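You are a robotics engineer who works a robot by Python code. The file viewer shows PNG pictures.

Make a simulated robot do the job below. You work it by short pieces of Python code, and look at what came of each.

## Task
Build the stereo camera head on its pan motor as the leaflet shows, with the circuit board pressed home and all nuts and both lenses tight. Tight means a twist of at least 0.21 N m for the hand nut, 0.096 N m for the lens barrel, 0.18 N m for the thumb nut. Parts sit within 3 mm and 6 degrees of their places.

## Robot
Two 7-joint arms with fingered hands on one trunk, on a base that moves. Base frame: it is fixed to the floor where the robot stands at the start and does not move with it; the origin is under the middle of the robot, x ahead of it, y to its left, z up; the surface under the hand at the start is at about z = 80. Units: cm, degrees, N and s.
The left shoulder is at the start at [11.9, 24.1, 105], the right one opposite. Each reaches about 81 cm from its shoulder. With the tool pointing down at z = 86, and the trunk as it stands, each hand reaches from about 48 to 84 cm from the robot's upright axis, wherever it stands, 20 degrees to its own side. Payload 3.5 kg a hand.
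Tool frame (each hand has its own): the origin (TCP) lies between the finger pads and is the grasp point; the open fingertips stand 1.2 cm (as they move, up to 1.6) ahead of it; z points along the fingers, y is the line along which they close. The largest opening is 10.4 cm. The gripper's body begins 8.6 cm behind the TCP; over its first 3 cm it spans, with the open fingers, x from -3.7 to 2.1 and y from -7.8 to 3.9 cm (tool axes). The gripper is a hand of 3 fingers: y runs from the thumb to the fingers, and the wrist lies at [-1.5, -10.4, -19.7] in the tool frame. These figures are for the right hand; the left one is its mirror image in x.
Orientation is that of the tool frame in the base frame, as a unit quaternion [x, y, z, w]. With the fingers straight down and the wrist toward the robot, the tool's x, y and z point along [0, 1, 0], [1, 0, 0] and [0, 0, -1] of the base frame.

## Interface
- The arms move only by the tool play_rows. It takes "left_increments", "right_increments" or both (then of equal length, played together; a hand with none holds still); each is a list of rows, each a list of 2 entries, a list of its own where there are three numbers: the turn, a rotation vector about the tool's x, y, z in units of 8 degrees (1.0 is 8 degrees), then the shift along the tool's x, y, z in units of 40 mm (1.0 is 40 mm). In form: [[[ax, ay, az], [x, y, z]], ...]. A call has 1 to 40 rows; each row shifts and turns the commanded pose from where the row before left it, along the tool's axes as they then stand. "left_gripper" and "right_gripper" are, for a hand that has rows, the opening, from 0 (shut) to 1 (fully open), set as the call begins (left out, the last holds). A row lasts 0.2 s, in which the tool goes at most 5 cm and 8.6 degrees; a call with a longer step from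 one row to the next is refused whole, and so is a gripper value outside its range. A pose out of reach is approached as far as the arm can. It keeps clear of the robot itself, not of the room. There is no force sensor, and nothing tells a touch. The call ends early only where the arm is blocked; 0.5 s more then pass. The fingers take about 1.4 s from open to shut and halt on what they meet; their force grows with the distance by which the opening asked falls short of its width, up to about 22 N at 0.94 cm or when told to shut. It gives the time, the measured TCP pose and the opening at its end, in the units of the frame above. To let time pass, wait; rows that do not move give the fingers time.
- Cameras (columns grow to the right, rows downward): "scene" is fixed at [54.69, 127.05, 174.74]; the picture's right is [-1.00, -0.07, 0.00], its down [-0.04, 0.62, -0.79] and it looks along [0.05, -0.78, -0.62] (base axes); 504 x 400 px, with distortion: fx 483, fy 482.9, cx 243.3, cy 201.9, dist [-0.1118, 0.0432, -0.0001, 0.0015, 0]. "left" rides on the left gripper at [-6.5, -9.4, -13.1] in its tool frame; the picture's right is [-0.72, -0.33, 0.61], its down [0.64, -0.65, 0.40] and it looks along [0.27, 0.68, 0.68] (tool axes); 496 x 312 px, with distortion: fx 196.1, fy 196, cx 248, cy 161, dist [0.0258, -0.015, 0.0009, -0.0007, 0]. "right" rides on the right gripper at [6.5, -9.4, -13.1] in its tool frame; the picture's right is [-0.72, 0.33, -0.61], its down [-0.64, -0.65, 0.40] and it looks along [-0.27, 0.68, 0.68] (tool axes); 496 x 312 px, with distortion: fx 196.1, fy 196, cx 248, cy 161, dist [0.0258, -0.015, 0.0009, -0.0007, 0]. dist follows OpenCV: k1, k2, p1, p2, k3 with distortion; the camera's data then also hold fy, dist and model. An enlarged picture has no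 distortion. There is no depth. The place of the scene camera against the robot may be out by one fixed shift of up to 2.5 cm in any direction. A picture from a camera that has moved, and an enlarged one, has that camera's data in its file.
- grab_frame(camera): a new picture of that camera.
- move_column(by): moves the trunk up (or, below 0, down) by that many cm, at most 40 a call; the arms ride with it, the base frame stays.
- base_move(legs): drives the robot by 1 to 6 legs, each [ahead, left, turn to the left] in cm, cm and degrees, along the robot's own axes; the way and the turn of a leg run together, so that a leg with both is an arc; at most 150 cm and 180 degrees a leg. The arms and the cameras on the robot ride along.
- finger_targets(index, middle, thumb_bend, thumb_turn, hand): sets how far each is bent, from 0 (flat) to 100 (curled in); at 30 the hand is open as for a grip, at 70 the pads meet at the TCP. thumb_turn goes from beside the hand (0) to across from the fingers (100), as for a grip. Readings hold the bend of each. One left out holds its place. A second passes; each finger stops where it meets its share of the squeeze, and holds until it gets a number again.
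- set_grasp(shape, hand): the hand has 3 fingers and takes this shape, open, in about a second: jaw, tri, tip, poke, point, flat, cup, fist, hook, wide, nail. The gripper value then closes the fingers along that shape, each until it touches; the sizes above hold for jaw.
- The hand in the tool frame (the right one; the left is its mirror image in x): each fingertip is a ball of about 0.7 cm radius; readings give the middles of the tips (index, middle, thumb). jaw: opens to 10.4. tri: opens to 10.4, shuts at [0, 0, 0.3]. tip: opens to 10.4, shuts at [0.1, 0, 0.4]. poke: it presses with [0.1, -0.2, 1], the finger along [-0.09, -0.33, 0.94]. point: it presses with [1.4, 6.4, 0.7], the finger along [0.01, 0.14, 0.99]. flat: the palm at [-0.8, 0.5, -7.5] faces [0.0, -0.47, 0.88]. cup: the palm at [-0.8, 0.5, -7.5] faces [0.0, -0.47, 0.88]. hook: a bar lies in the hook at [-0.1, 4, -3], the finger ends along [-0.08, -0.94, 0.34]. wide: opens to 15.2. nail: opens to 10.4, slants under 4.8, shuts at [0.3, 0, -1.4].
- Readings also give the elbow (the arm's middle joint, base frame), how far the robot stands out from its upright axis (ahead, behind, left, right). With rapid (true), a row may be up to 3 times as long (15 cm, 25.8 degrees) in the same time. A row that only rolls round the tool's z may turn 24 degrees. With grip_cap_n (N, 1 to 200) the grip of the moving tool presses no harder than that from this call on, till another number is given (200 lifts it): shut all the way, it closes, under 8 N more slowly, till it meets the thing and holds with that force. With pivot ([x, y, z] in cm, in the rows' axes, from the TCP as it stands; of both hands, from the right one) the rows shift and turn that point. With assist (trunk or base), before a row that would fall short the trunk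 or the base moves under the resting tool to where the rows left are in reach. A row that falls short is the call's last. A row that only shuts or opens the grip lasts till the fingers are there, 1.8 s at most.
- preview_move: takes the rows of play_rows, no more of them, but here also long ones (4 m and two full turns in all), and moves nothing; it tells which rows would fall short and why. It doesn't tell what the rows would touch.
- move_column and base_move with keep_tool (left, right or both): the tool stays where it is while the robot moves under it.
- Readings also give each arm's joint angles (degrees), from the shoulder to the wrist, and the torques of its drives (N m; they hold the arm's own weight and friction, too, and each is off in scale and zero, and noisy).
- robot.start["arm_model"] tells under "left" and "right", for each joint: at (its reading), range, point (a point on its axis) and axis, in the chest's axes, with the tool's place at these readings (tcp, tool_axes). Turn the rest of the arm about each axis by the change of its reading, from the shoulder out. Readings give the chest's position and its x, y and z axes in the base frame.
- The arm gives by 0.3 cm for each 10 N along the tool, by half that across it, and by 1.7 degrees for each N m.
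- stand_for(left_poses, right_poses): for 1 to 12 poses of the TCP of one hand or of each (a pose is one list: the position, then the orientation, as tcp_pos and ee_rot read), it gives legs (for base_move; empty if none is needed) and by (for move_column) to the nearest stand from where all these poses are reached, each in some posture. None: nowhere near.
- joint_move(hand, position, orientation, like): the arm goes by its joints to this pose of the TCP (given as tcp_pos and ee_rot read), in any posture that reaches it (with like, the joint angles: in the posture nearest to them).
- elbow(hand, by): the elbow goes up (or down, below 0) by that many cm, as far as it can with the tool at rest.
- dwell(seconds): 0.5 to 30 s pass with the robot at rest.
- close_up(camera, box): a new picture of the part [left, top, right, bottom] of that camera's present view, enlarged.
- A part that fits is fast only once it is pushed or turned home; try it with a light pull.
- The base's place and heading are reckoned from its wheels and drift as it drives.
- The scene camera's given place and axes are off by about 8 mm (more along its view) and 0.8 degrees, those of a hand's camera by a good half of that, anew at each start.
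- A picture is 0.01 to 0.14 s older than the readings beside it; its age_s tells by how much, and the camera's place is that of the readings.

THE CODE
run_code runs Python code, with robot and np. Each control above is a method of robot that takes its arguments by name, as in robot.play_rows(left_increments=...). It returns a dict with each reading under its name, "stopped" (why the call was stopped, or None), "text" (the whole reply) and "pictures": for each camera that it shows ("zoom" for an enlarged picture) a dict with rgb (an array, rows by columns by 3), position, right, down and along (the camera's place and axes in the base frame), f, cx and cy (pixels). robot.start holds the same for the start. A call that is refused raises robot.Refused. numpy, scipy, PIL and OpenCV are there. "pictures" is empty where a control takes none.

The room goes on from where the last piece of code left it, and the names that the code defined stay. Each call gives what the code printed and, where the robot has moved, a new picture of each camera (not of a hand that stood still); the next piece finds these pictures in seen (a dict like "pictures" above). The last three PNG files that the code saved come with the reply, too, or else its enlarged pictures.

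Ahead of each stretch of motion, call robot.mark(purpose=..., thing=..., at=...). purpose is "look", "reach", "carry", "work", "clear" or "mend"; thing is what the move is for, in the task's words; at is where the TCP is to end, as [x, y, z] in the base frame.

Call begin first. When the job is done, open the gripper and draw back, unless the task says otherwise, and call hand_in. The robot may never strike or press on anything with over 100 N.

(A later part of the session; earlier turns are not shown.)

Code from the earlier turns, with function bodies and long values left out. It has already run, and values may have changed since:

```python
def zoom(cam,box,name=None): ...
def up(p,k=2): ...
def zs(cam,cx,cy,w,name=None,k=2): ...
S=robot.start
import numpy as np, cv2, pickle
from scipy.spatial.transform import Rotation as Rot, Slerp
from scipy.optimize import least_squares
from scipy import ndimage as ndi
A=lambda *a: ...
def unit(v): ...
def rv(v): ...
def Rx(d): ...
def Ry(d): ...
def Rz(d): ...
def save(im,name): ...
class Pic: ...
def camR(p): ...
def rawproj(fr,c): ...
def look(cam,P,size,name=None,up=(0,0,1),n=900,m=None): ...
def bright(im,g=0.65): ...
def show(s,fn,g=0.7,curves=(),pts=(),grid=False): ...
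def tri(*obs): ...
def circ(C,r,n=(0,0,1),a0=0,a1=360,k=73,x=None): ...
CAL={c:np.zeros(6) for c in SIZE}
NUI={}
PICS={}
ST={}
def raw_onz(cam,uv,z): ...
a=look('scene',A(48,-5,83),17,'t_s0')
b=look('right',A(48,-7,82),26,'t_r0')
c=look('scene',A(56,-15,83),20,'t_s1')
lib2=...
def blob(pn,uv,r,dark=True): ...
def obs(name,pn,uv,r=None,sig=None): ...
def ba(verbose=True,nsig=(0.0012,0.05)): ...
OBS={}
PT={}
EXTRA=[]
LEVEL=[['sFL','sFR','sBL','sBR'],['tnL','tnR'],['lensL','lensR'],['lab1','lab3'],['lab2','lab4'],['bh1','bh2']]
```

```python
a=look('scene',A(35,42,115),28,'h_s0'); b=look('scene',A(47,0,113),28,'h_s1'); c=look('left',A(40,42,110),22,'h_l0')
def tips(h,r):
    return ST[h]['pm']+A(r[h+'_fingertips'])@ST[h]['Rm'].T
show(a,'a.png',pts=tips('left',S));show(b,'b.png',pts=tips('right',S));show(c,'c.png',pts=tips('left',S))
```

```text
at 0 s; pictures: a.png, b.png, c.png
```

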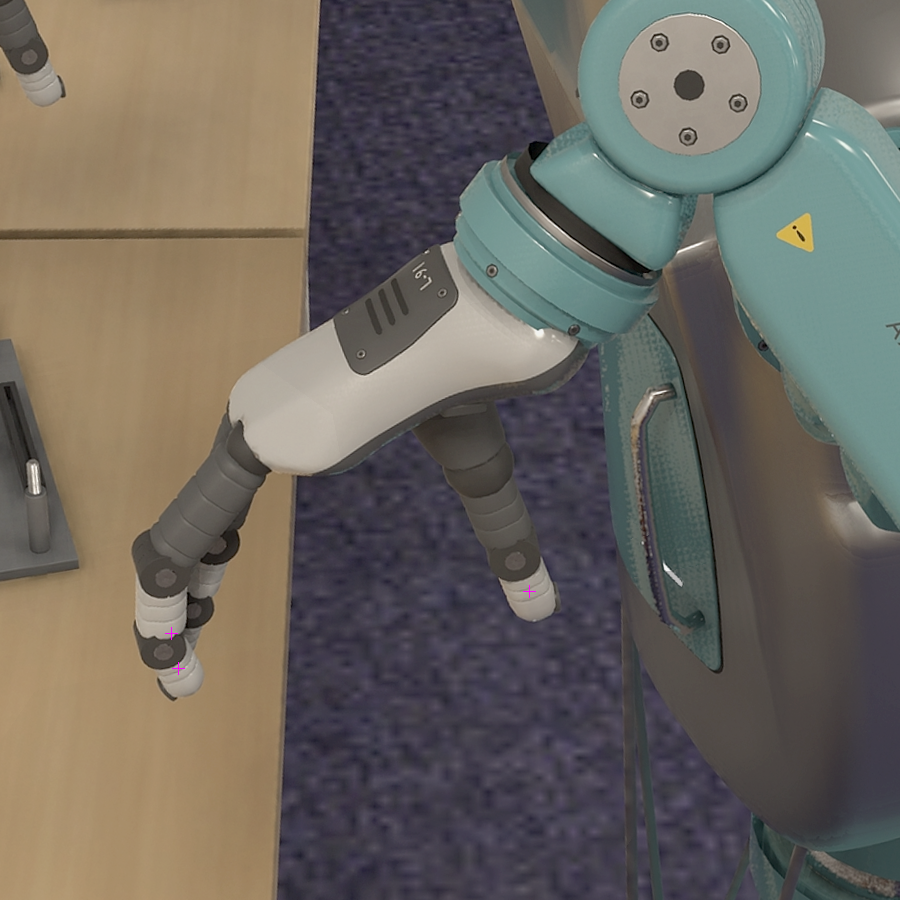

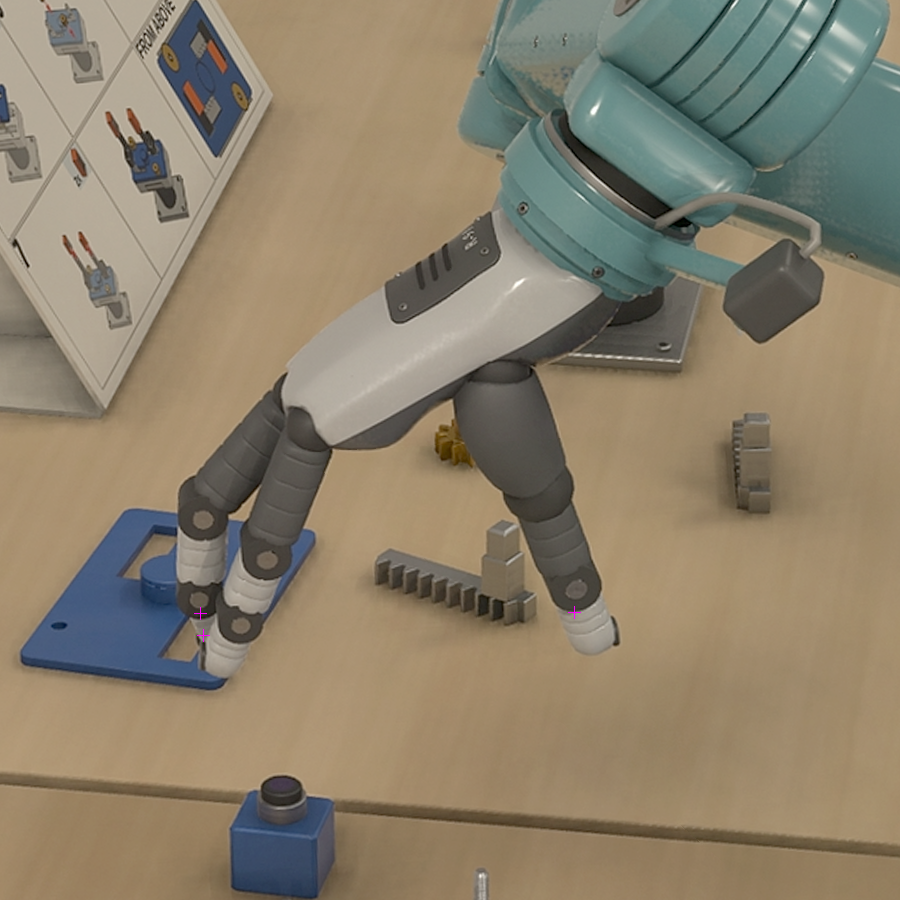

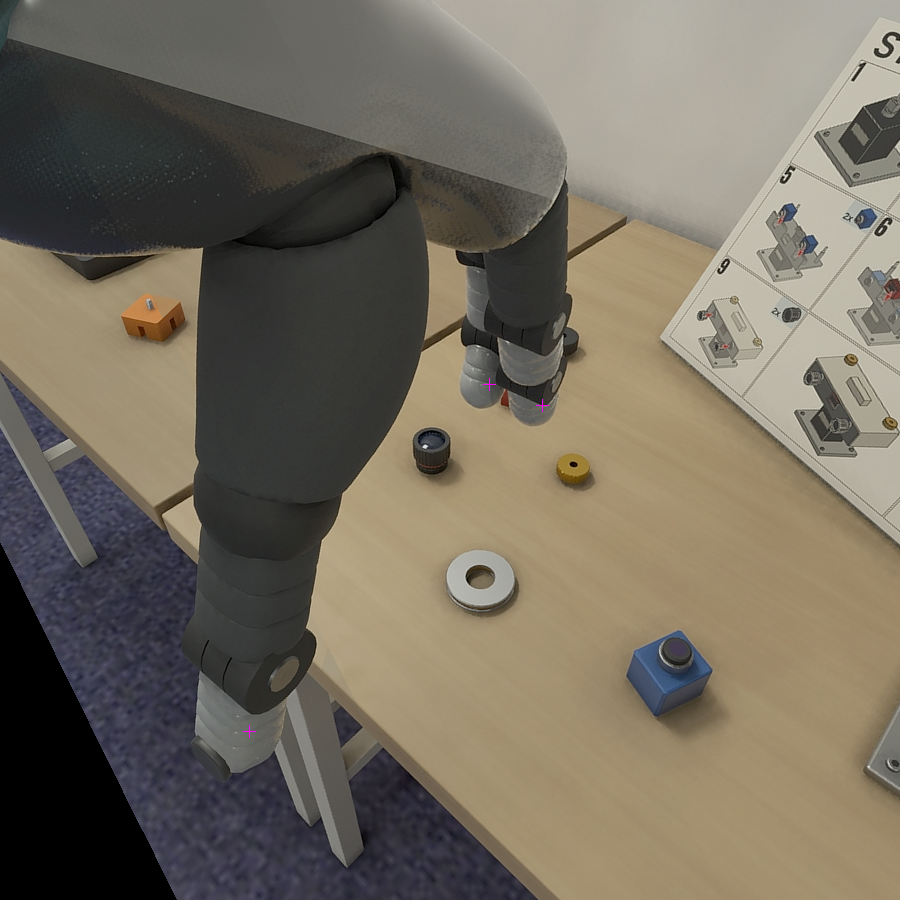

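```python
TL=tips('left',S); TR=tips('right',S)
def grid(ims,nx):
    while len(ims)%nx: ims=ims+[np.zeros_like(ims[0])]
    return np.vstack([np.hstack(ims[i:i+nx]) for i in range(0,len(ims),nx)])
def ball(s,P,r=0.7):
    p,_=s.pose(); n=unit(P-p); return circ(P,r,n,x=np.cross(n,[0.1,0.2,1]))
ims=[]
for cam,T,nm in (('scene',TL,'fl_s'),('scene',TR,'fr_s')):
    for j,P in enumerate(((T[0]+T[1])/2,T[2])):
        s=look(cam,P,5,nm+str(j),n=450); ims.append(show(s,None,curves=[ball(s,t) for t in T]))
save(grid(ims,2),'a.png'); ims=[]
for cam,T,nm in (('left',TL,'fl_l'),('right',TR,'fr_r')):
    for j,P in enumerate(((T[0]+T[1])/2,T[2])):
        s=look(cam,P,5,nm+str(j),n=450); ims.append(show(s,None,curves=[ball(s,t) for t in T]))
save(grid(ims,2),'b.png')
```

```text
at 0 s; pictures: a.png, b.png
```

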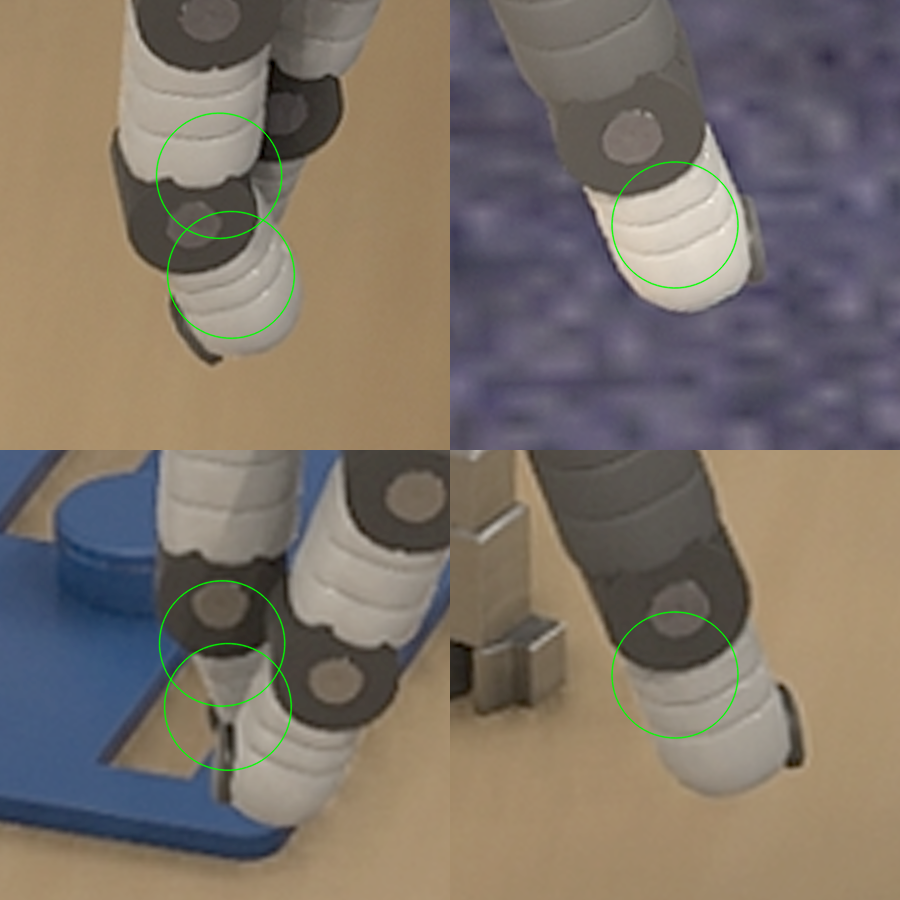

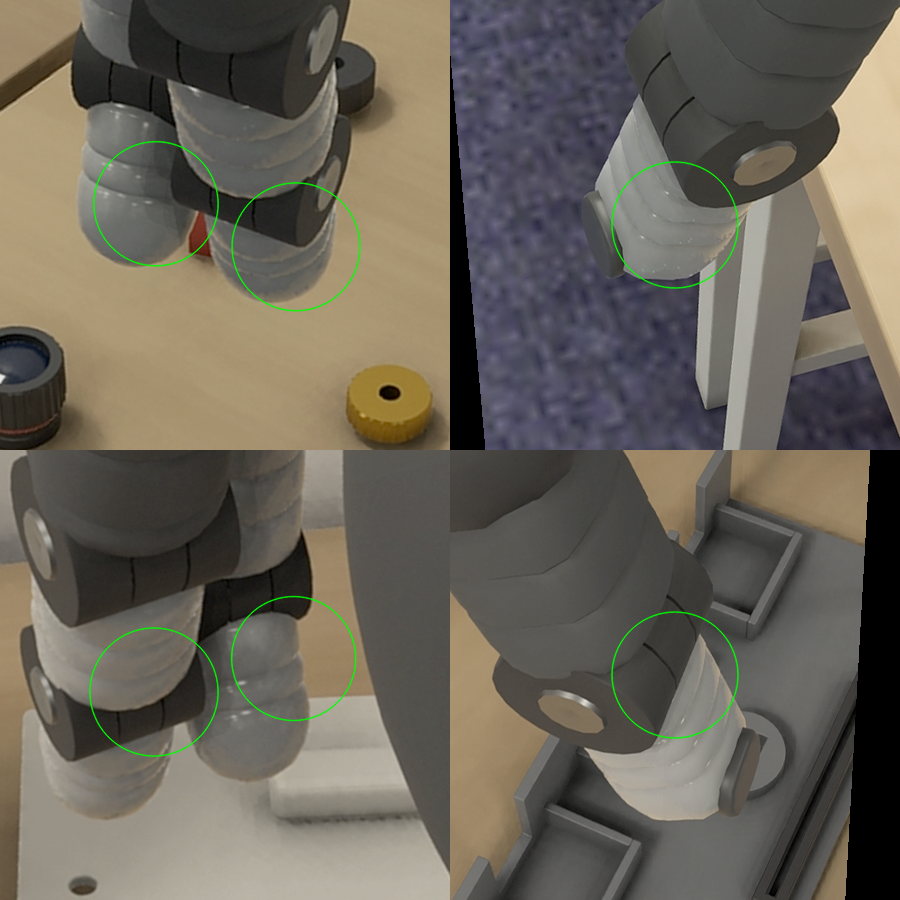

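```python
TIPOBS=[]  # (pic, hand, tip in tool frame, uv, sigma px)
FL=(A(S['left_fingertips'])+A([[-0.6,5.9,0.3],[1.1,5.9,0.4],[0,-6,0.2]]))/2; FR=(A(S['right_fingertips'])+A([[0.6,5.9,0.3],[-1.1,5.9,0.4],[0,-6,0.2]]))/2
TIPOBS+=[('fl_s0','left',FL[1],(238,293),9),('fl_s1','left',FL[2],(238,247),9),('fr_s0','right',FR[0],(287,315),9),('fr_s1','right',FR[2],(274,281),9),
 ('fl_l0','left',FL[1],(138,207),8),('fl_l0','left',FL[0],(272,241),8),('fl_l1','left',FL[2],(208,222),12),
 ('fr_r0','right',FR[0],(104,307),8),('fr_r0','right',FR[1],(248,272),8),('fr_r1','right',FR[2],(217,310),12)]
def tipres(cal,nui,X):
    r=[]
    for pn,h,t,uv,sg in TIPOBS:
        s=PICS[pn]; pm,Rm,_,_=s.tool[h]
        r.append((s.proj(pm+Rm@t,cal,nui if s.cam=='scene' else {})-uv)/sg)
    return np.array(r)
EXTRA=[tipres]
ba(); print(tipres(CAL,NUI,None))
for h in ST:
    fr=S['pictures'][h]; print(h,ST[h]['Rm'].T@(fr['position']-ST[h]['pm']), ST[h]['Rm'].T@camR(fr))
```

```text
cost 43.2 dof 79
scene [-0.48  -1.05  -0.066] [-0.278 -1.094 -1.35 ] +- [0.086 0.129 0.139] [0.299 0.199 0.402]
left [ 0.143 -0.149 -0.276] [-0.123 -0.281 -0.722] +- [0.15  0.136 0.105] [0.076 0.076 0.107]
right [ 0.089  0.092 -0.286] [0.662 0.191 0.54 ] +- [0.194 0.17  0.127] [0.079 0.087 0.088]
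sFL [56.881 22.304 80.863] [0.098 0.079 0.134] {}
sFR [54.715 12.683 80.871] [0.092 0.088 0.132] {}
sBL [64.533 20.569 80.868] [0.115 0.085 0.136] {}
sBR [62.347 10.962 80.868] [0.109 0.098 0.135] {}
stud [59.613 16.627 90.477] [0.085 0.079 0.105] {}
lab1 [57.291 19.226 84.415] [0.094 0.081 0.124] {}
lab2 [57.296 19.227 83.17 ] [0.096 0.082 0.129] {}
lab3 [56.402 15.299 84.413] [0.091 0.084 0.124] {}
lab4 [56.405 15.285 83.164] [0.095 0.085 0.13 ] {}
leaf1 [67.752 13.042 80.901] [0.12  0.104 0.148] {}
tnL [69.437 47.597 80.919] [0.15  0.094 0.148] {}
bear [56.381 48.855 80.483] [0.125 0.095 0.146] {}
lensL [64.749 57.914 82.421] [0.151 0.115 0.142] {}
camL [55.483 35.224 84.111] [0.104 0.077 0.133] {}
tnR [67.739 -3.131 80.922] [0.122 0.139 0.15 ] {}
lensR [62.139 -2.594 82.424] [0.11  0.131 0.142] {}
tpA [44.522 -3.754 85.359] [0.086 0.123 0.139] {}
tc1 [42.892 -2.601 80.163] [0.096 0.134 0.163] {}
tc2 [48.372 -3.439 81.551] [0.098 0.182 0.179] {}
bh1 [ 64.746 -13.446  80.812] [0.131 0.196 0.174] {}
bh2 [ 61.688 -12.89   80.816] [0.123 0.191 0.174] {}
[[ 0.886  0.267]
 [-0.48  -0.036]
 [-0.828 -0.69 ]
 [-0.295 -0.714]
 [-0.191  0.428]
 [ 0.164  0.909]
 [ 0.177 -0.635]
 [-0.051 -0.257]
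 [-0.244 -0.157]
 [ 0.626 -0.257]]
left [ -6.52  -9.22 -13.2 ] [[-0.719  0.641  0.268]
 [-0.327 -0.652  0.684]
 [ 0.614  0.404  0.678]]
right [  6.59   -9.467 -12.983] [[-0.72  -0.64  -0.268]
 [ 0.325 -0.652  0.685]
 [-0.613  0.407  0.677]]
at 0 s; pictures: none, as the robot has not moved
```

```python
lib3=r'''
R_DOWN=A([[0,1,0],[1,0,0],[0,0,-1]])
def down(psi): return Rz(psi)@R_DOWN
AM=robot.start['arm_model']
def skew(a): return np.array([[0,-a[2],a[1]],[a[2],0,-a[0]],[-a[1],a[0],0]])
KIN={}
for _h in AM:
    _m=AM[_h]; _ax=np.array([unit(a) for a in _m['axis']]); _u,_,_v=np.linalg.svd(A(_m['tool_axes']).T)
    KIN[_h]=dict(q0=A(_m['at']),lim=A(_m['range']),pt=A(_m['point']),ax=_ax,K=[skew(a) for a in _ax],tcp=A(_m['tcp']),R=_u@_v)
def fk(h,q,chest=None,jac=False):
    k=KIN[h]; cp,cR=chest or CHEST; R=cR.copy(); t=cp.copy(); P=[];X=[]
    for i in range(7):
        P.append(R@k['pt'][i]+t); X.append(R@k['ax'][i]); a=np.radians(q[i]-k['q0'][i]); K=k['K'][i]
        Ri=np.eye(3)+np.sin(a)*K+(1-np.cos(a))*K@K; t=t+R@(k['pt'][i]-Ri@k['pt'][i]); R=R@Ri
    p=R@k['tcp']+t; Rt=R@k['R']; P=np.array(P); X=np.array(X)
    if jac: return p,Rt,np.r_[np.cross(X,p-P).T,X.T],P
    return p,Rt
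def rotvec(R):
    v=np.array([R[2,1]-R[1,2],R[0,2]-R[2,0],R[1,0]-R[0,1]])/2; s=np.linalg.norm(v); c=(np.trace(R)-1)/2
    if s<1e-6: return v if c>0 else Rot.from_matrix(R).as_rotvec()
    return v/s*np.arctan2(s,c)
def ik(h,p,R,q,chest=None,it=60,cen=0.3):
    lim=KIN[h]['lim']; q=np.array(q,float); mid=lim.mean(1); hw=(lim[:,1]-lim[:,0])/2; W=A(1,1,1,25,25,25)
    for i in range(it):
        pp,RR,J,P=fk(h,q,chest,True); e=np.r_[p-pp,rotvec(R@RR.T)]*W; Jw=J*W[:,None]
        Ji=Jw.T@np.linalg.inv(Jw@Jw.T+0.3*np.eye(6)); dq=np.degrees(Ji@e)
        u=(q-mid)/hw; g=-np.sign(u)*np.abs(u)**7*20*cen; nv=np.linalg.svd(Jw)[2][-1]
        if i<it-6: dq=dq+nv*(nv@g)
        dq*=min(1,15/max(1e-9,np.abs(dq).max())); q=np.clip(q+dq,lim[:,0]+0.5,lim[:,1]-0.5)
        if np.abs(dq).max()<0.02: break
    pp,RR=fk(h,q,chest); err=np.linalg.norm(np.r_[p-pp,rotvec(R@RR.T)]*W)
    return q,err,np.minimum(q-lim[:,0],lim[:,1]-q).min()
def ikall(h,p,R,chest=None,n=14,seed=0):
    rng=np.random.default_rng(seed); lim=KIN[h]['lim']; out=[]
    for i in range(n):
        q,e,m=ik(h,p,R,rng.uniform(lim[:,0]*.8+lim[:,1]*.2,lim[:,0]*.2+lim[:,1]*.8),chest,it=80,cen=1)
        if e<0.1 and not any(np.abs(q-o[0]).max()<25 for o in out): out.append((q,m))
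    return sorted(out,key=lambda o:-o[1])
def yawscan(h,p,q,psi0,chest=None,step=10,Rf=down):
    out={}
    for sg in (1,-1):
        qq=q.copy()
        for k in range(0,37):
            psi=psi0+sg*k*step; qn,e,m=ik(h,p,Rf(psi),qq,chest,it=30,cen=1)
            if e>0.1 or m<2: break
            qq=qn; out[psi]=(qn,m)
    return dict(sorted(out.items()))
'''
exec(lib3)
CHEST=(A(S['chest position']),A(S['chest axes']).T)
for h in ST:
    ST[h]['q']=A(S[h+'_joint angles']); p,R,J,P=fk(h,ST[h]['q'],jac=True); print(h,p,P[3],S[h+'_elbow'],R.T@(P[5]-p))
MOT=A(59.6,16.63,90)
for h in ST:
    for psi in (-90,0,90):
        print(h,psi,[(np.round(q).tolist(),round(m)) for q,m in ikall(h,MOT,down(psi))])
```

```text
left [ 38.264  41.805 109.252] [ 13.443  54.138 107.547] [13.77, 53.98, 107.52] [  1.511 -10.451 -19.721]
right [ 48.926   0.443 107.44 ] [ 40.078 -26.603 115.851] [39.85, -26.64, 115.93] [ -1.502 -10.443 -19.717]
left -90 [([114.0, 39.0, -93.0, 75.0, -54.0, 72.0, 121.0], 43), ([99.0, 37.0, -68.0, 75.0, 109.0, -83.0, -53.0], 32), ([-57.0, 142.0, 71.0, 75.0, 138.0, -66.0, -64.0], 5), ([-50.0, 145.0, 58.0, 75.0, -31.0, 62.0, 110.0], 2)]
left 0 [([118.0, 43.0, -95.0, 110.0, -116.0, 76.0, -109.0], 34), ([96.0, 41.0, -68.0, 110.0, 54.0, -91.0, 62.0], 24), ([-44.0, 141.0, 62.0, 110.0, 71.0, -62.0, 77.0], 6), ([-43.0, 141.0, 60.0, 110.0, -108.0, 61.0, -102.0], 6), ([71.0, 23.0, -33.0, 110.0, 31.0, -111.0, 40.0], 4)]
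left 90 [([131.0, 9.0, -122.0, 74.0, -79.0, 103.0, -36.0], 12)]
right -90 []
right 0 [([113.0, -20.0, -90.0, 54.0, 61.0, -83.0, 76.0], 3), ([118.0, -21.0, -97.0, 54.0, -111.0, 78.0, -102.0], 2)]
right 90 [([112.0, -20.0, -90.0, 23.0, -58.0, 69.0, 129.0], 3), ([107.0, -21.0, -70.0, 23.0, 100.0, -73.0, -49.0], 2)]
at 0 s; pictures: none, as the robot has not moved
```

```python
def rng_at(h,p,chest=None):
    out=[]
    for q,m in ikall(h,p,down(0),chest,n=10):
        if q[0]<0: continue
        ys=yawscan(h,p,q,0,chest); k=list(ys)
        if k: out.append((int(q[4]),int(q[5]),k[0],k[-1]))
    return out
for x in (45,52,60,68):
    for y in (0,16,30,45):
        print(x,y,rng_at('left',A(x,y,88)))
ys=yawscan('left',MOT,A(118,43,-95,110,-116,76,-109),0)
for k,(q,m) in ys.items(): print(k,np.round(q),round(m),fk('left',q,jac=True)[3][3])
```

```text
45 0 [(-110, 83, -70, 290), (68, -86, -230, 90)]
45 16 []
45 30 []
45 45 [(88, -32, -130, 150), (-71, -80, -100, 40)]
52 0 [(-113, 80, -60, 110), (48, -104, -170, 110)]
52 16 [(-119, 81, -50, 290), (58, -84, -200, 110)]
52 30 [(-118, 76, -30, 310), (60, -81, -170, 120)]
52 45 [(-102, 60, 0, 350), (-69, -75, -120, 40)]
60 0 [(-114, 75, -50, 80), (52, -88, -120, 80)]
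60 16 [(-118, 74, -40, 120), (36, -103, -140, 120)]
60 30 [(-115, 69, -20, 130), (55, -83, -120, 130)]
60 45 [(78, -59, -80, 130), (62, -79, -80, 130), (-103, 61, 0, 130), (-64, -76, -80, 40)]
68 0 [(-112, 69, -40, 50), (41, -86, -80, 50)]
68 16 [(-114, 66, -30, 90), (26, -96, -90, 90)]
68 30 [(72, -58, -80, 100), (-109, 61, -20, 100), (29, -95, -80, 100), (0, -101, -80, 100)]
68 45 [(75, -63, -40, 100), (30, -90, -40, 100), (-56, -77, -40, 100), (-95, 56, 0, 100)]
-40 [ 114.   49.  -91.  102.  -94.   57. -165.] 7 [ 33.589  44.957 107.8  ]
-30 [ 116.   49.  -95.  106. -101.   59. -148.] 24 [ 33.607  44.794 108.728]
-20 [ 117.   48.  -94.  108. -108.   64. -134.] 36 [ 34.009  44.342 108.854]
-10 [ 117.   46.  -95.  110. -113.   69. -121.] 34 [ 34.632  43.57  109.212]
0 [ 118.   43.  -96.  110. -116.   75. -109.] 34 [ 35.402  42.497 109.802]
10 [ 121.   40.  -99.  109. -116.   80.  -97.] 35 [ 36.184  41.11  110.923]
20 [ 124.   36. -103.  108. -114.   84.  -86.] 31 [ 36.919  39.442 112.294]
30 [ 127.   32. -107.  105. -111.   88.  -77.] 27 [ 37.565  37.558 113.667]
40 [ 129.   28. -110.  102. -107.   91.  -68.] 24 [ 38.109  35.552 114.867]
50 [ 130.   23. -113.   97. -102.   93.  -60.] 22 [ 38.557  33.515 115.798]
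60 [ 131.   19. -116.   92.  -96.   96.  -53.] 19 [ 38.929  31.522 116.43 ]
70 [ 132.   16. -118.   87.  -90.   98.  -47.] 17 [ 39.254  29.633 116.741]
80 [ 132.   12. -120.   81.  -84.  100.  -41.] 15 [ 39.558  27.887 116.739]
90 [ 131.    9. -122.   74.  -79.  103.  -36.] 12 [ 39.861  26.31  116.435]
100 [ 130.    6. -124.   67.  -74.  106.  -31.] 9 [ 40.17   24.907 115.858]
110 [ 129.    4. -125.   60.  -69.  109.  -27.] 6 [ 40.487  23.674 115.03 ]
120 [ 127.    2. -126.   52.  -65.  112.  -22.] 3 [ 40.804  22.593 113.975]
at 0 s; pictures: none, as the robot has not moved
```

```python
a=look('scene',A(46.3,-11,82),17,'t_s2',n=1000); b=look('right',A(48.5,-5.5,81.5),10,'t_r2',n=1000); c=look('scene',A(55.5,35.2,82),7,'c_s0',n=500); d=look('left',A(55.5,35.2,82),7,'c_l0',n=500)
e=look('scene',A(76.5,55.5,81.5),7,'r_s0',n=500); f=look('scene',A(84,55,81),7,'n_s0',n=500)
show(a,'a.png',grid=True);show(b,'b.png',grid=True); save(grid([show(x,None) for x in (c,d,e,f)],2),'c.png')
for uv in ((293,398),(340,200),(352,148)): 
    fr=S['pictures']['scene']; K=A([[fr['f'],0,fr['cx']],[0,fr['fy'],fr['cy']],[0,0,1]])
    x=cv2.undistortPoints(A([[uv]]),K,fr['dist'])[0,0]; p,R=a.pose(); dd=R@a.Q.T@np.r_[x,1]; print('edge',p+dd*(79.7-p[2])/dd[2])
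```

```text
edge [49.699 73.453 79.7  ]
edge [34.837  3.615 79.7  ]
edge [ 27.964 -28.299  79.7  ]
at 0 s; pictures: a.png, b.png, c.png
```

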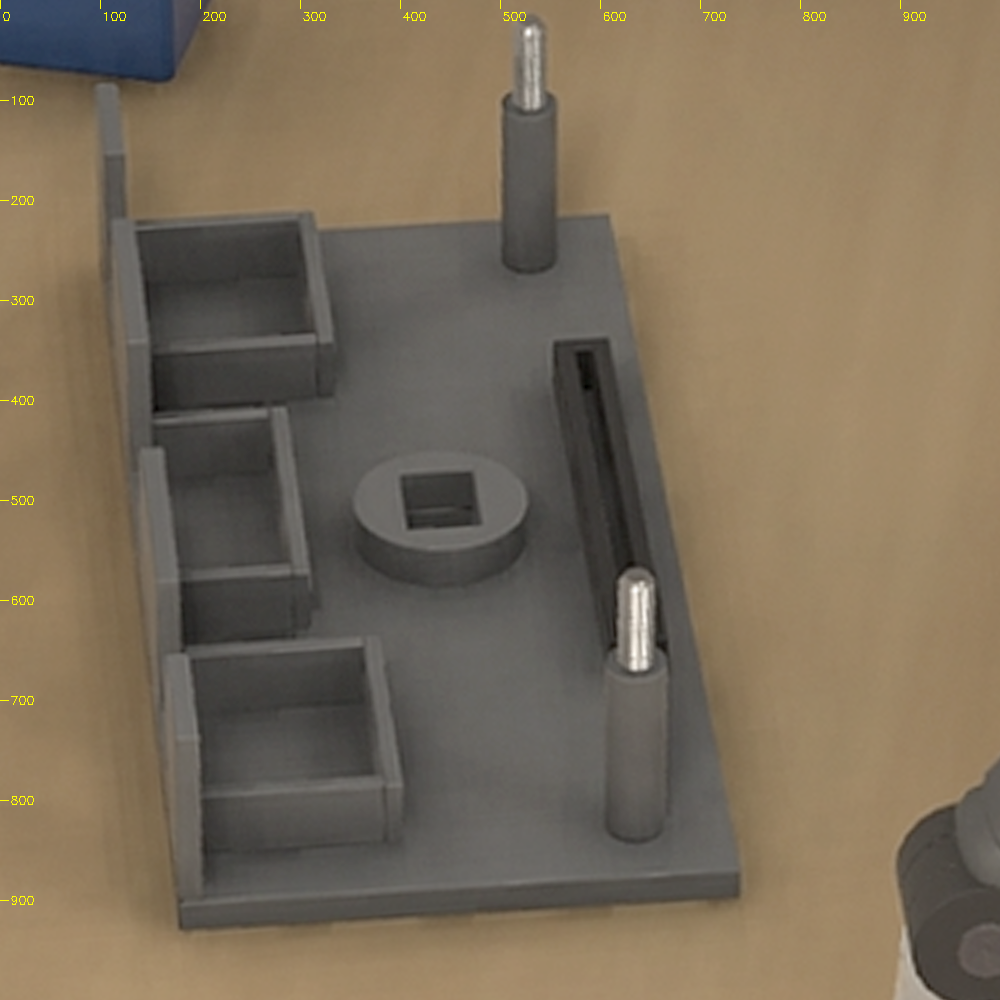

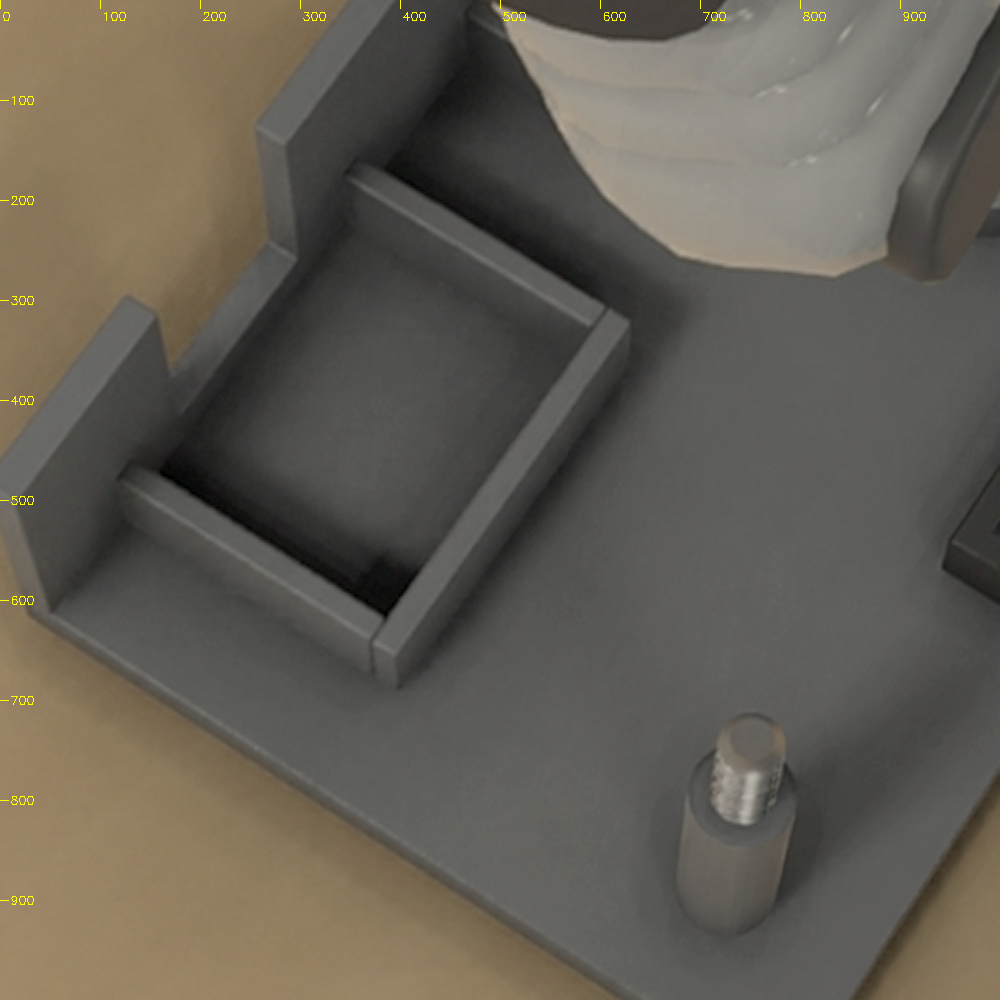

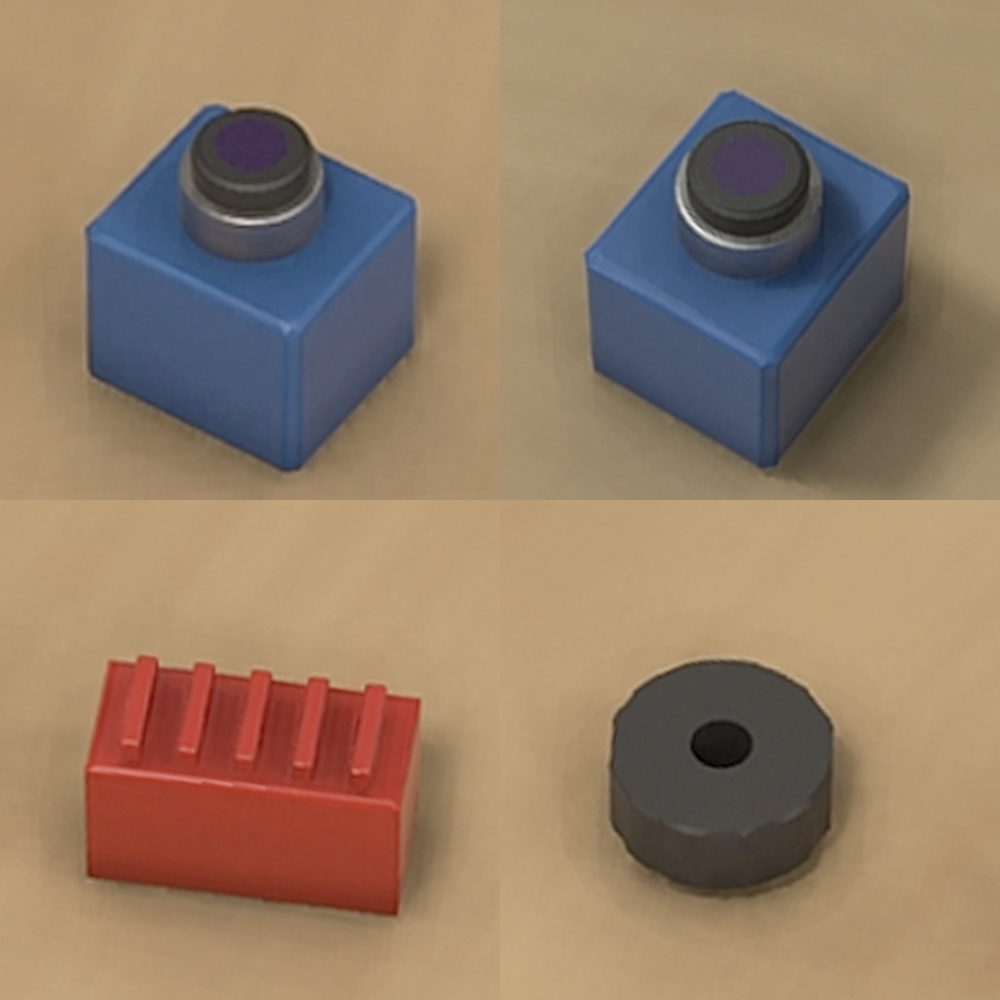

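```python
def fitmodel(p0,items,fixed=(),verbose=True,prior={}):
    keys=[k for k in p0 if k not in fixed]
    def res(x):
        p=dict(p0); p.update(zip(keys,x)); r=[]
        for f,pn,uv in items:
            s=PICS[pn] if isinstance(pn,str) else pn
            r.append(s.proj(f(p))-uv)
        r=np.concatenate(r)/1.5; r=r/(1+(r/3)**2)**.25
        return np.r_[r,[(p[k]-p0[k])/prior.get(k,20) for k in keys]]
    o=least_squares(res,[p0[k] for k in keys]); p=dict(p0); p.update(zip(keys,o.x)); sd=np.sqrt(np.diag(np.linalg.inv(o.jac.T@o.jac)))
    if verbose:
        print(', '.join(f'{k}={p[k]:.3f}({s:.2f})' for k,s in zip(keys,sd)))
        e=[np.round((PICS[pn] if isinstance(pn,str) else pn).proj(f(p))-uv,1) for f,pn,uv in items]
        print(' rms',np.sqrt(np.mean(np.square(e))).round(2),[(items[i][2],x.tolist()) for i,x in enumerate(e) if abs(x).max()>3.5])
    return p
def L(ex):
    c=compile(ex,'','eval')
    return lambda p: A(p['x'],p['y'],p['z'])+Rz(p['yaw'])@Rx(p.get('rx',0))@Ry(p.get('ry',0))@A(eval(c,{'np':np},p))
def IT(pn,*a): return [(L(a[i]),pn,a[i+1]) for i in range(0,len(a),2)]
p0=dict(x=46.3,y=-11.5,z=80.17,yaw=189,U1=4.6,U0=4.6,V=8.5,t=.5,pu=3.2,pv=7,ph=3.4,sh=5.2,bh=.65,hs=.63,wt=.3,WH=3.3,kh=1.2,cu=1.3,c0=3.4,c1=6.7,mu=2.3,mv=2.25,s0=2.7,s1=3.7,sv=4,slh=.9,n0=1.4,n1=4,n2=6,kt=.25,g0=3.05,g1=3.35,gv=3.7,nh=.6)
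it=IT('t_s2','U1,-V,0',(738,873),'U1,-V,-t',(739,895),'-U0,-V,0',(181,905),'-U0,-V,-t',(181,928),'U1,V,0',(609,215),
 'pu,-pv,0',(636,823),'pu,-pv,ph',(637,663),'pu,-pv,sh',(636,576),'pu,pv,0',(529,257),'pu,pv,ph',(529,103),'pu,pv,sh',(531,22),
 '0,0,bh',(440.5,500),'0,0,0',(440.5,533),'-hs,hs,bh',(401,474),'hs,hs,bh',(474,471),'hs,-hs,bh',(481,527),'-hs,-hs,bh',(407,530),
 '-cu,-c0,kh',(366,648),'-cu,-c1,kh',(384,777),'-cu+kt,-c0+kt,kh',(378,637),'-cu+kt,-c1-kt,kh',(401,786),'-cu+kt,-c1-kt,0',(401,839),
 '-mu,mv,kh',(271,417),'-mu,-mv,kh',(292,565),'-mu+kt,mv+kt,kh',(285,407),'-mu+kt,-mv-kt,kh',(310,574),'-cu,c1,kh',(300,222),'-cu,c0,kh',(316,334),'-cu+kt,c1+kt,kh',(313,212),'-cu+kt,c0-kt,kh',(333,342),'-cu+kt,c0-kt,0',(333,394),
 's0,sv,slh',(553,341),'s1,sv,slh',(608,339),'g0,gv,slh',(575,351),'g1,gv,slh',(594,350),
 '-U0,-V,WH',(178,737),'-U0+wt,-V,WH',(198,737),'-U0+wt,-n2,WH',(187,655),'-U0+wt,-n1,WH',(178,582),'-U0+wt,-n0,WH',(165,520),'-U0+wt,n0,WH',(147,342),'-U0+wt,n1,WH',(135,219),'-U0+wt,n2,WH',(124,152),'-U0+wt,V,WH',(117,85))
it=[i for i in it if i[2]!=(165,520)]+IT('t_s2','-U0+wt,-n0,WH',(163,448))
it+=IT('t_r2','pu,-pv,sh',(753,742),'pu,-pv,ph',(742,797),'-cu+kt,-c1-kt,kh',(396,656),'-cu+kt,-c1-kt,0',(398,688),'-cu+kt,-c0+kt,kh',(630,320),'-cu,-c0,kh',(590,329),'-cu,-c1,kh',(385,617),
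 '-U0+wt,-c1,kh',(137,465),'-U0+wt,-c0,kh',(346,174),'-U0+wt,-n2,WH',(157,313),'-U0,-n2,WH',(127,295),'-U0,-n1,WH',(256,125),'-U0+wt,-n1,WH',(286,141),'-U0+wt,-n1,nh',(297,258),'-U0+wt,-V,0',(52,611),'s0,-sv,slh',(948,541),'s0,-sv,0',(943,568))
it+=IT('t_r0','U1,-V,0',(524,719),'-U0,-V,WH',(230,530),'-U0+wt,V,WH',(580,16),'-cu+kt,c1+kt,kh',(651,127),'s1,-sv,slh',(594,538),'g0,-gv,slh',(584,521),'g1,-gv,slh',(593,525))
TRAY=fitmodel(p0,it)
```

```text
x=47.225(0.01), y=-12.399(0.01), z=80.336(0.02), yaw=181.997(0.03), U1=3.979(0.02), U0=5.221(0.02), V=10.034(0.01), t=0.580(0.03), pu=2.402(0.01), pv=8.679(0.01), ph=3.237(0.02), sh=4.948(0.02), bh=0.742(0.03), hs=0.660(0.01), wt=0.354(0.01), WH=3.245(0.02), kh=1.120(0.02), cu=1.754(0.01), c0=4.772(0.01), c1=8.494(0.01), mu=2.738(0.02), mv=2.273(0.02), s0=2.424(0.02), s1=3.365(0.03), sv=4.605(0.01), slh=0.839(0.02), n0=1.638(0.03), n1=5.565(0.01), n2=7.733(0.01), kt=0.277(0.01), g0=2.778(0.03), g1=3.100(0.03), gv=4.236(0.03), nh=0.497(0.05)
 rms 2.13 [((738, 873), [0.7, -6.2]), ((181, 905), [-2.0, -5.7]), ((609, 215), [-0.2, -4.0]), ((401, 474), [-2.1, 6.7]), ((474, 471), [1.2, 5.5]), ((481, 527), [1.6, -7.5]), ((407, 530), [-1.2, -6.3]), ((366, 648), [-3.6, -1.1]), ((137, 465), [-5.8, -9.7]), ((346, 174), [-5.5, 0.8]), ((286, 141), [0.9, 3.6])]
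at 0 s; pictures: none, as the robot has not moved
```

```python
def W(p,pts): return A(p['x'],p['y'],p['z'])+A(pts)@(Rz(p['yaw'])@Rx(p.get('rx',0))@Ry(p.get('ry',0))).T
def rect(u0,u1,v0,v1,z): return [[u0,v0,z],[u1,v0,z],[u1,v1,z],[u0,v1,z],[u0,v0,z]]
def tray_curves(p):
    g=type('g',(),p); C=[rect(-g.U0,g.U1,-g.V,g.V,0),rect(-g.hs,g.hs,-g.hv,g.hv,g.bh),circ([0,0,g.bh],g.br),rect(g.s0,g.s1,-g.sv,g.sv,g.slh),rect(g.g0,g.g1,-g.gv,g.gv,g.slh),
      rect(-g.U0+g.wt,-g.mu,-g.mv,g.mv,g.kh)]
    for s in (1,-1):
        C+=[rect(-g.U0+g.wt,-g.cu,s*g.c0,s*g.c1,g.kh),rect(-g.U0,-g.U0+g.wt,s*g.n0,s*g.n1,g.WH),rect(-g.U0,-g.U0+g.wt,s*g.n2,s*g.V,g.WH),circ([g.pu,s*g.pv,g.ph],.47),circ([g.pu,s*g.pv,g.sh],.25),circ([g.pu,s*g.pv,0],.47)]
    return [W(p,c) for c in C]
p0=dict(TRAY,hv=.75,br=1.5,zb=0.)
it2=[i for i in it if i[2] not in ((401,474),(474,471),(481,527),(407,530),(738,873),(181,905),(609,215))]+IT('t_s2','-hs,hv,bh',(401,474),'hs,hv,bh',(474,471),'hs,-hv,bh',(481,527),'-hs,-hv,bh',(407,530),'U1,-V,0',(738,871),'-U0,-V,0',(181,901),'U1,V,0',(609,215))
TRAY=fitmodel(p0,it2,fixed=('br','zb'))
show(PICS['t_s2'],'a.png',curves=tray_curves(TRAY)); show(PICS['t_r2'],'b.png',curves=tray_curves(TRAY))
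ims=[show(look(c,A(59.6,16.63,88.5),5.5,'sh_'+c[0],n=600),None,grid=True) for c in ('scene','left','right')]; save(np.hstack(ims),'c.png')
```

```text
x=47.225(0.01), y=-12.398(0.01), z=80.340(0.01), yaw=181.996(0.03), U1=3.979(0.02), U0=5.221(0.02), V=10.031(0.01), t=0.586(0.03), pu=2.402(0.01), pv=8.678(0.01), ph=3.234(0.02), sh=4.944(0.02), bh=0.733(0.02), hs=0.633(0.01), wt=0.354(0.01), WH=3.241(0.02), kh=1.116(0.02), cu=1.754(0.01), c0=4.772(0.01), c1=8.493(0.01), mu=2.738(0.02), mv=2.273(0.02), s0=2.424(0.02), s1=3.365(0.03), sv=4.605(0.01), slh=0.836(0.02), n0=1.638(0.03), n1=5.564(0.01), n2=7.732(0.01), kt=0.278(0.01), g0=2.778(0.03), g1=3.100(0.03), gv=4.235(0.03), nh=0.494(0.05), hv=0.852(0.02)
 rms 1.7 [((366, 648), [-3.6, -1.2]), ((137, 465), [-5.8, -9.7]), ((346, 174), [-5.5, 0.8]), ((286, 141), [0.9, 3.6]), ((738, 871), [0.7, -4.4]), ((609, 215), [-0.1, -4.1])]
at 0 s; pictures: a.png, b.png, c.png
```

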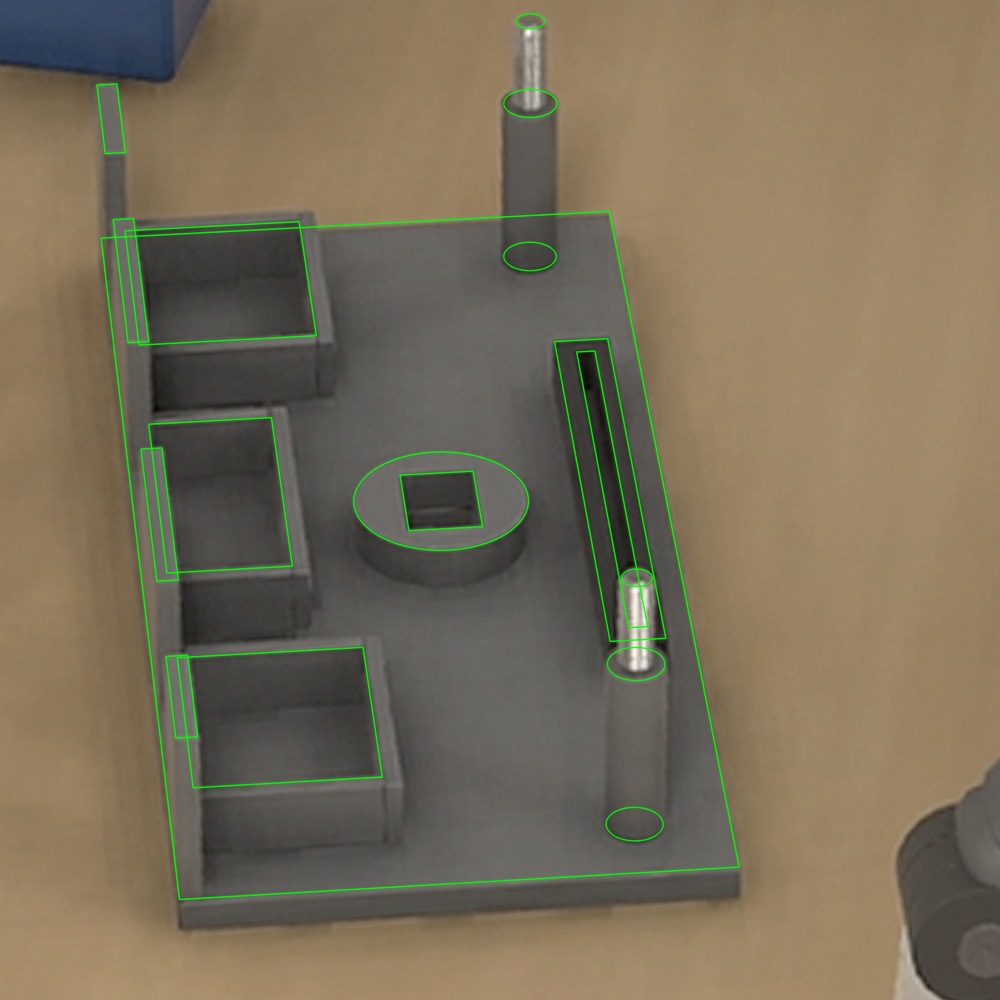

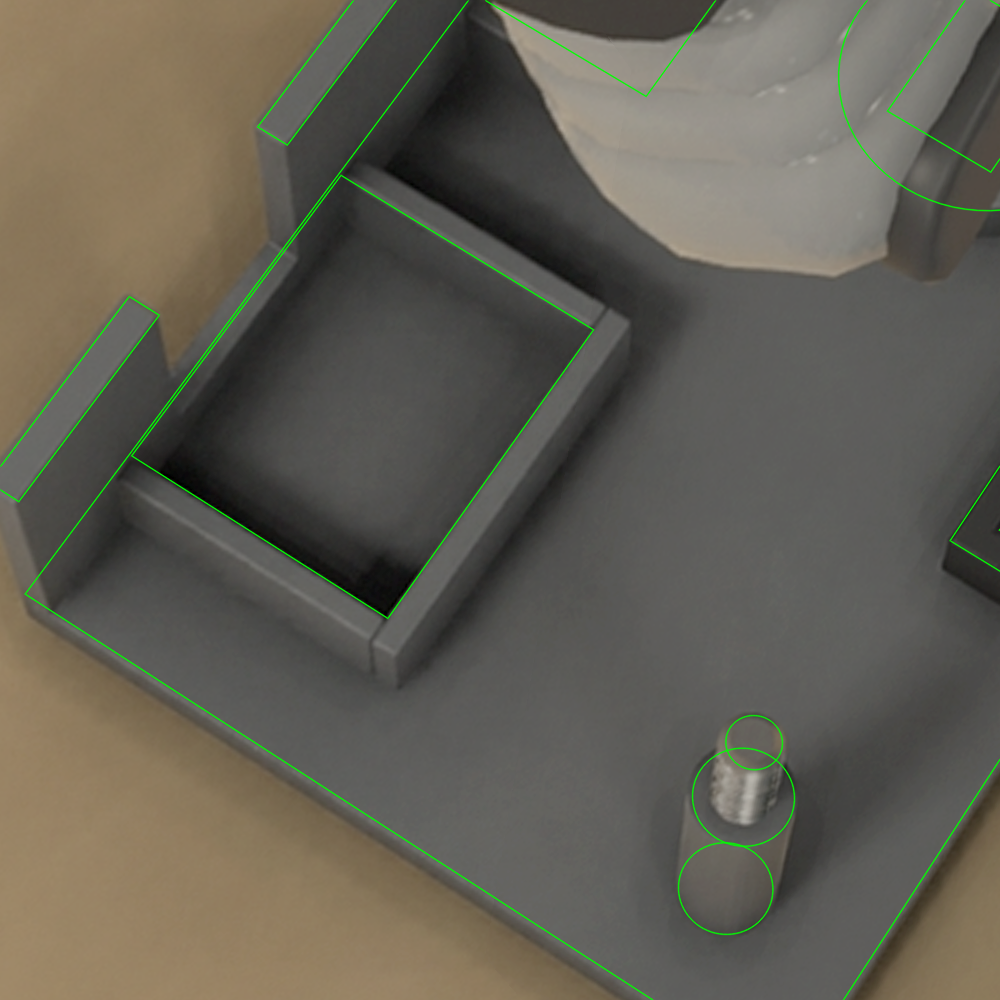

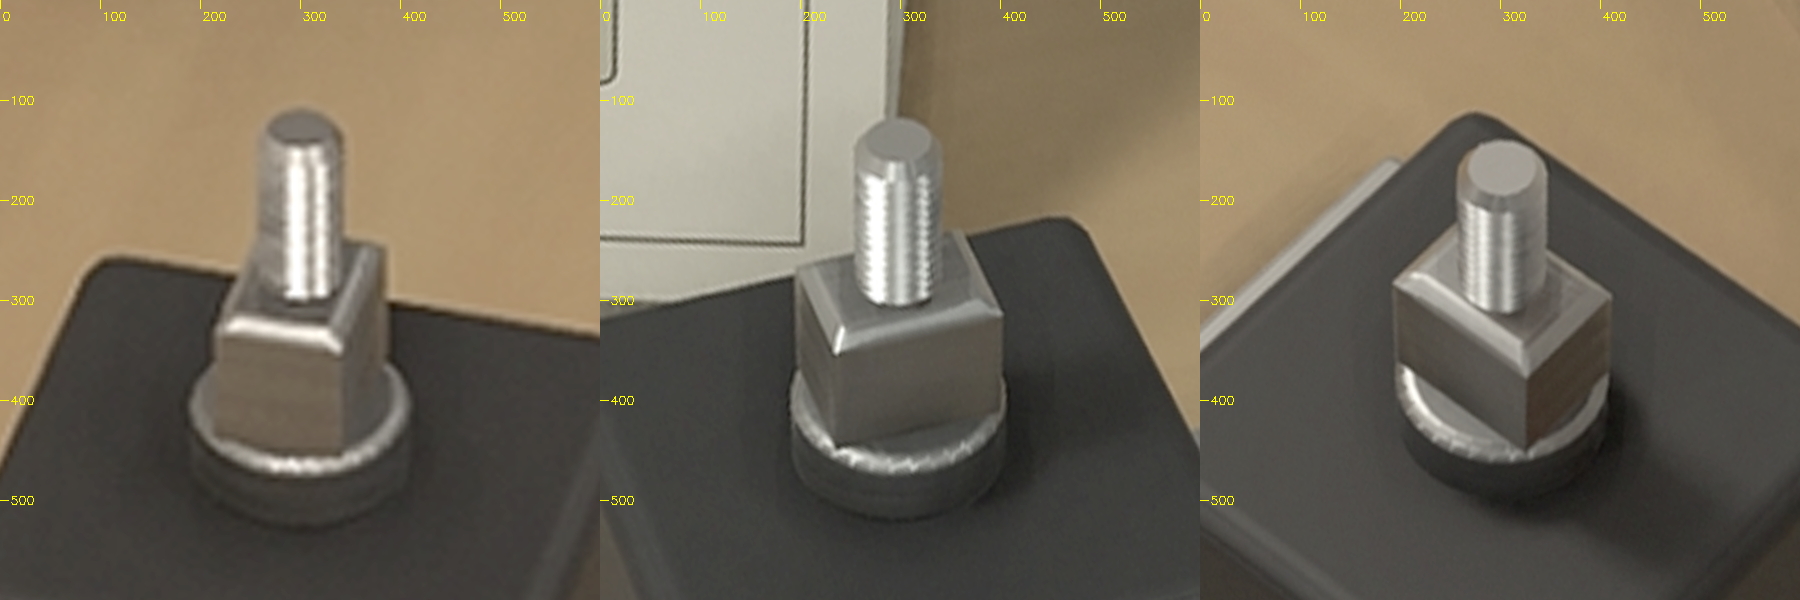

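```python
ZT=79.72
def ITm(*a): return sum([IT(*x) for x in a],[])
mot_it=ITm(('sh_s','0,0,zs',(301,127),'a,b,z1',(215,336),'-a,b,z1',(343,352),'a,b,z0',(214,440),'-a,b,z0',(342,456),'0,0,z0',(301,406),'0,0,zm',(301,458)),
 ('sh_l','0,0,zs',(299,141),'-a,b,z1',(236,354),'-a,-b,z1',(402,318),'-a,b,z0',(236,448),'-a,-b,z0',(400,411),'a,b,z1',(197,272),'0,0,zm',(299,440)),
 ('sh_r','0,0,zs',(302,168),'-a,b,z1',(194,290),'-a,-b,z1',(328,374),'a,-b,z1',(411,299),'-a,-b,z0',(328,453),'-a,b,z0',(197,364)))
for n,e in (('sFL','-su,sv,zh'),('sFR','-su,-sv,zh'),('sBL','su,sv,zh'),('sBR','su,-sv,zh')):
    for pn,(uv,sg) in OBS[n].items(): mot_it+=IT(pn,e,tuple(uv))
MO=fitmodel(dict(x=59.6,y=16.6,z=0,yaw=-13,zs=90.5,a=.6,b=.8,z1=88.5,z0=87.2,zm=86.5,su=3.9,sv=4.9,zh=80.9),mot_it,fixed=('z',))
cm_it=ITm(('c_s0','0,0,H',(251,141),'-a,b,h',(292,328),'-a,b,0',(292,474),'a,b,h',(85,230),'a,b,0',(87,375),'-a,-b,h',(418,199),'-a,-b,0',(415,345),'a,-b,h',(211,100)),
 ('c_l0','0,0,H',(248,164),'-a,b,h',(83,259),'-a,b,0',(91,369),'-a,-b,h',(270,362),'-a,-b,0',(269,470),'a,-b,h',(412,186),'a,-b,0',(406,298),'a,b,h',(229,86)))
CML=fitmodel(dict(x=55.5,y=35.2,z=ZT,yaw=-35,a=1.6,b=1.6,h=3,H=4.4),cm_it)
rd_it=IT('r_s0','a,b,0',(87,377),'-a,b,0',(399,414),'a,b,h',(85,269),'-a,b,h',(401,305),'a,-b,h',(107,161),'-a,-b,h',(421,199),'0,-b2,H',(261,171),'0,b2,H',(247,252))
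RED=fitmodel(dict(x=76.5,y=55.5,z=ZT,yaw=-20,a=2.2,b=1,h=2.4,H=2.7,b2=.8),rd_it,fixed=('z',))
HN=fitmodel(dict(x=84,y=55,z=ZT,yaw=0,h=1.4),IT('n_s0','0,0,h',(221,243),'0,0,0',(221,306)),fixed=('z','yaw'))
a=look('scene',A(62.5,-17.5,82),11,'b_s0',n=900); b=look('scene',A(76,-16,82),20,'v_s0',n=900); c=look('scene',A(51.7,-31,82),7,'cr_s0',n=500); d=look('right',A(51.7,-31,82),7,'cr_r0',n=500)
show(a,'a.png',grid=True); show(b,'b.png',grid=True); save(np.hstack([show(x,None) for x in (c,d)]),'c.png')
```

```text
x=59.609(0.00), y=16.624(0.00), yaw=-12.631(0.10), zs=90.488(0.01), a=0.584(0.01), b=0.791(0.00), z1=88.572(0.01), z0=87.349(0.01), zm=86.640(0.01), su=3.916(0.01), sv=4.932(0.01), zh=80.873(0.02)
 rms 2.31 [((343, 352), [-5.1, 3.2]), ((342, 456), [-4.3, 3.5]), ((301, 406), [-2.4, -9.0]), ((328, 374), [-3.0, 7.8]), ((328, 453), [-3.6, 1.8])]
x=55.480(0.01), y=35.214(0.01), z=79.805(0.02), yaw=-33.886(0.17), a=1.753(0.01), b=1.541(0.01), h=2.929(0.02), H=4.348(0.03)
 rms 1.31 []
x=76.374(0.01), y=55.732(0.02), yaw=8.129(0.25), a=2.218(0.01), b=0.963(0.01), h=2.473(0.03), H=2.960(0.04), b2=0.725(0.02)
 rms 0.54 []
x=84.378(0.02), y=55.133(0.03), h=1.403(0.05)
 rms 0.07 []
at 0 s; pictures: a.png, b.png, c.png
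```

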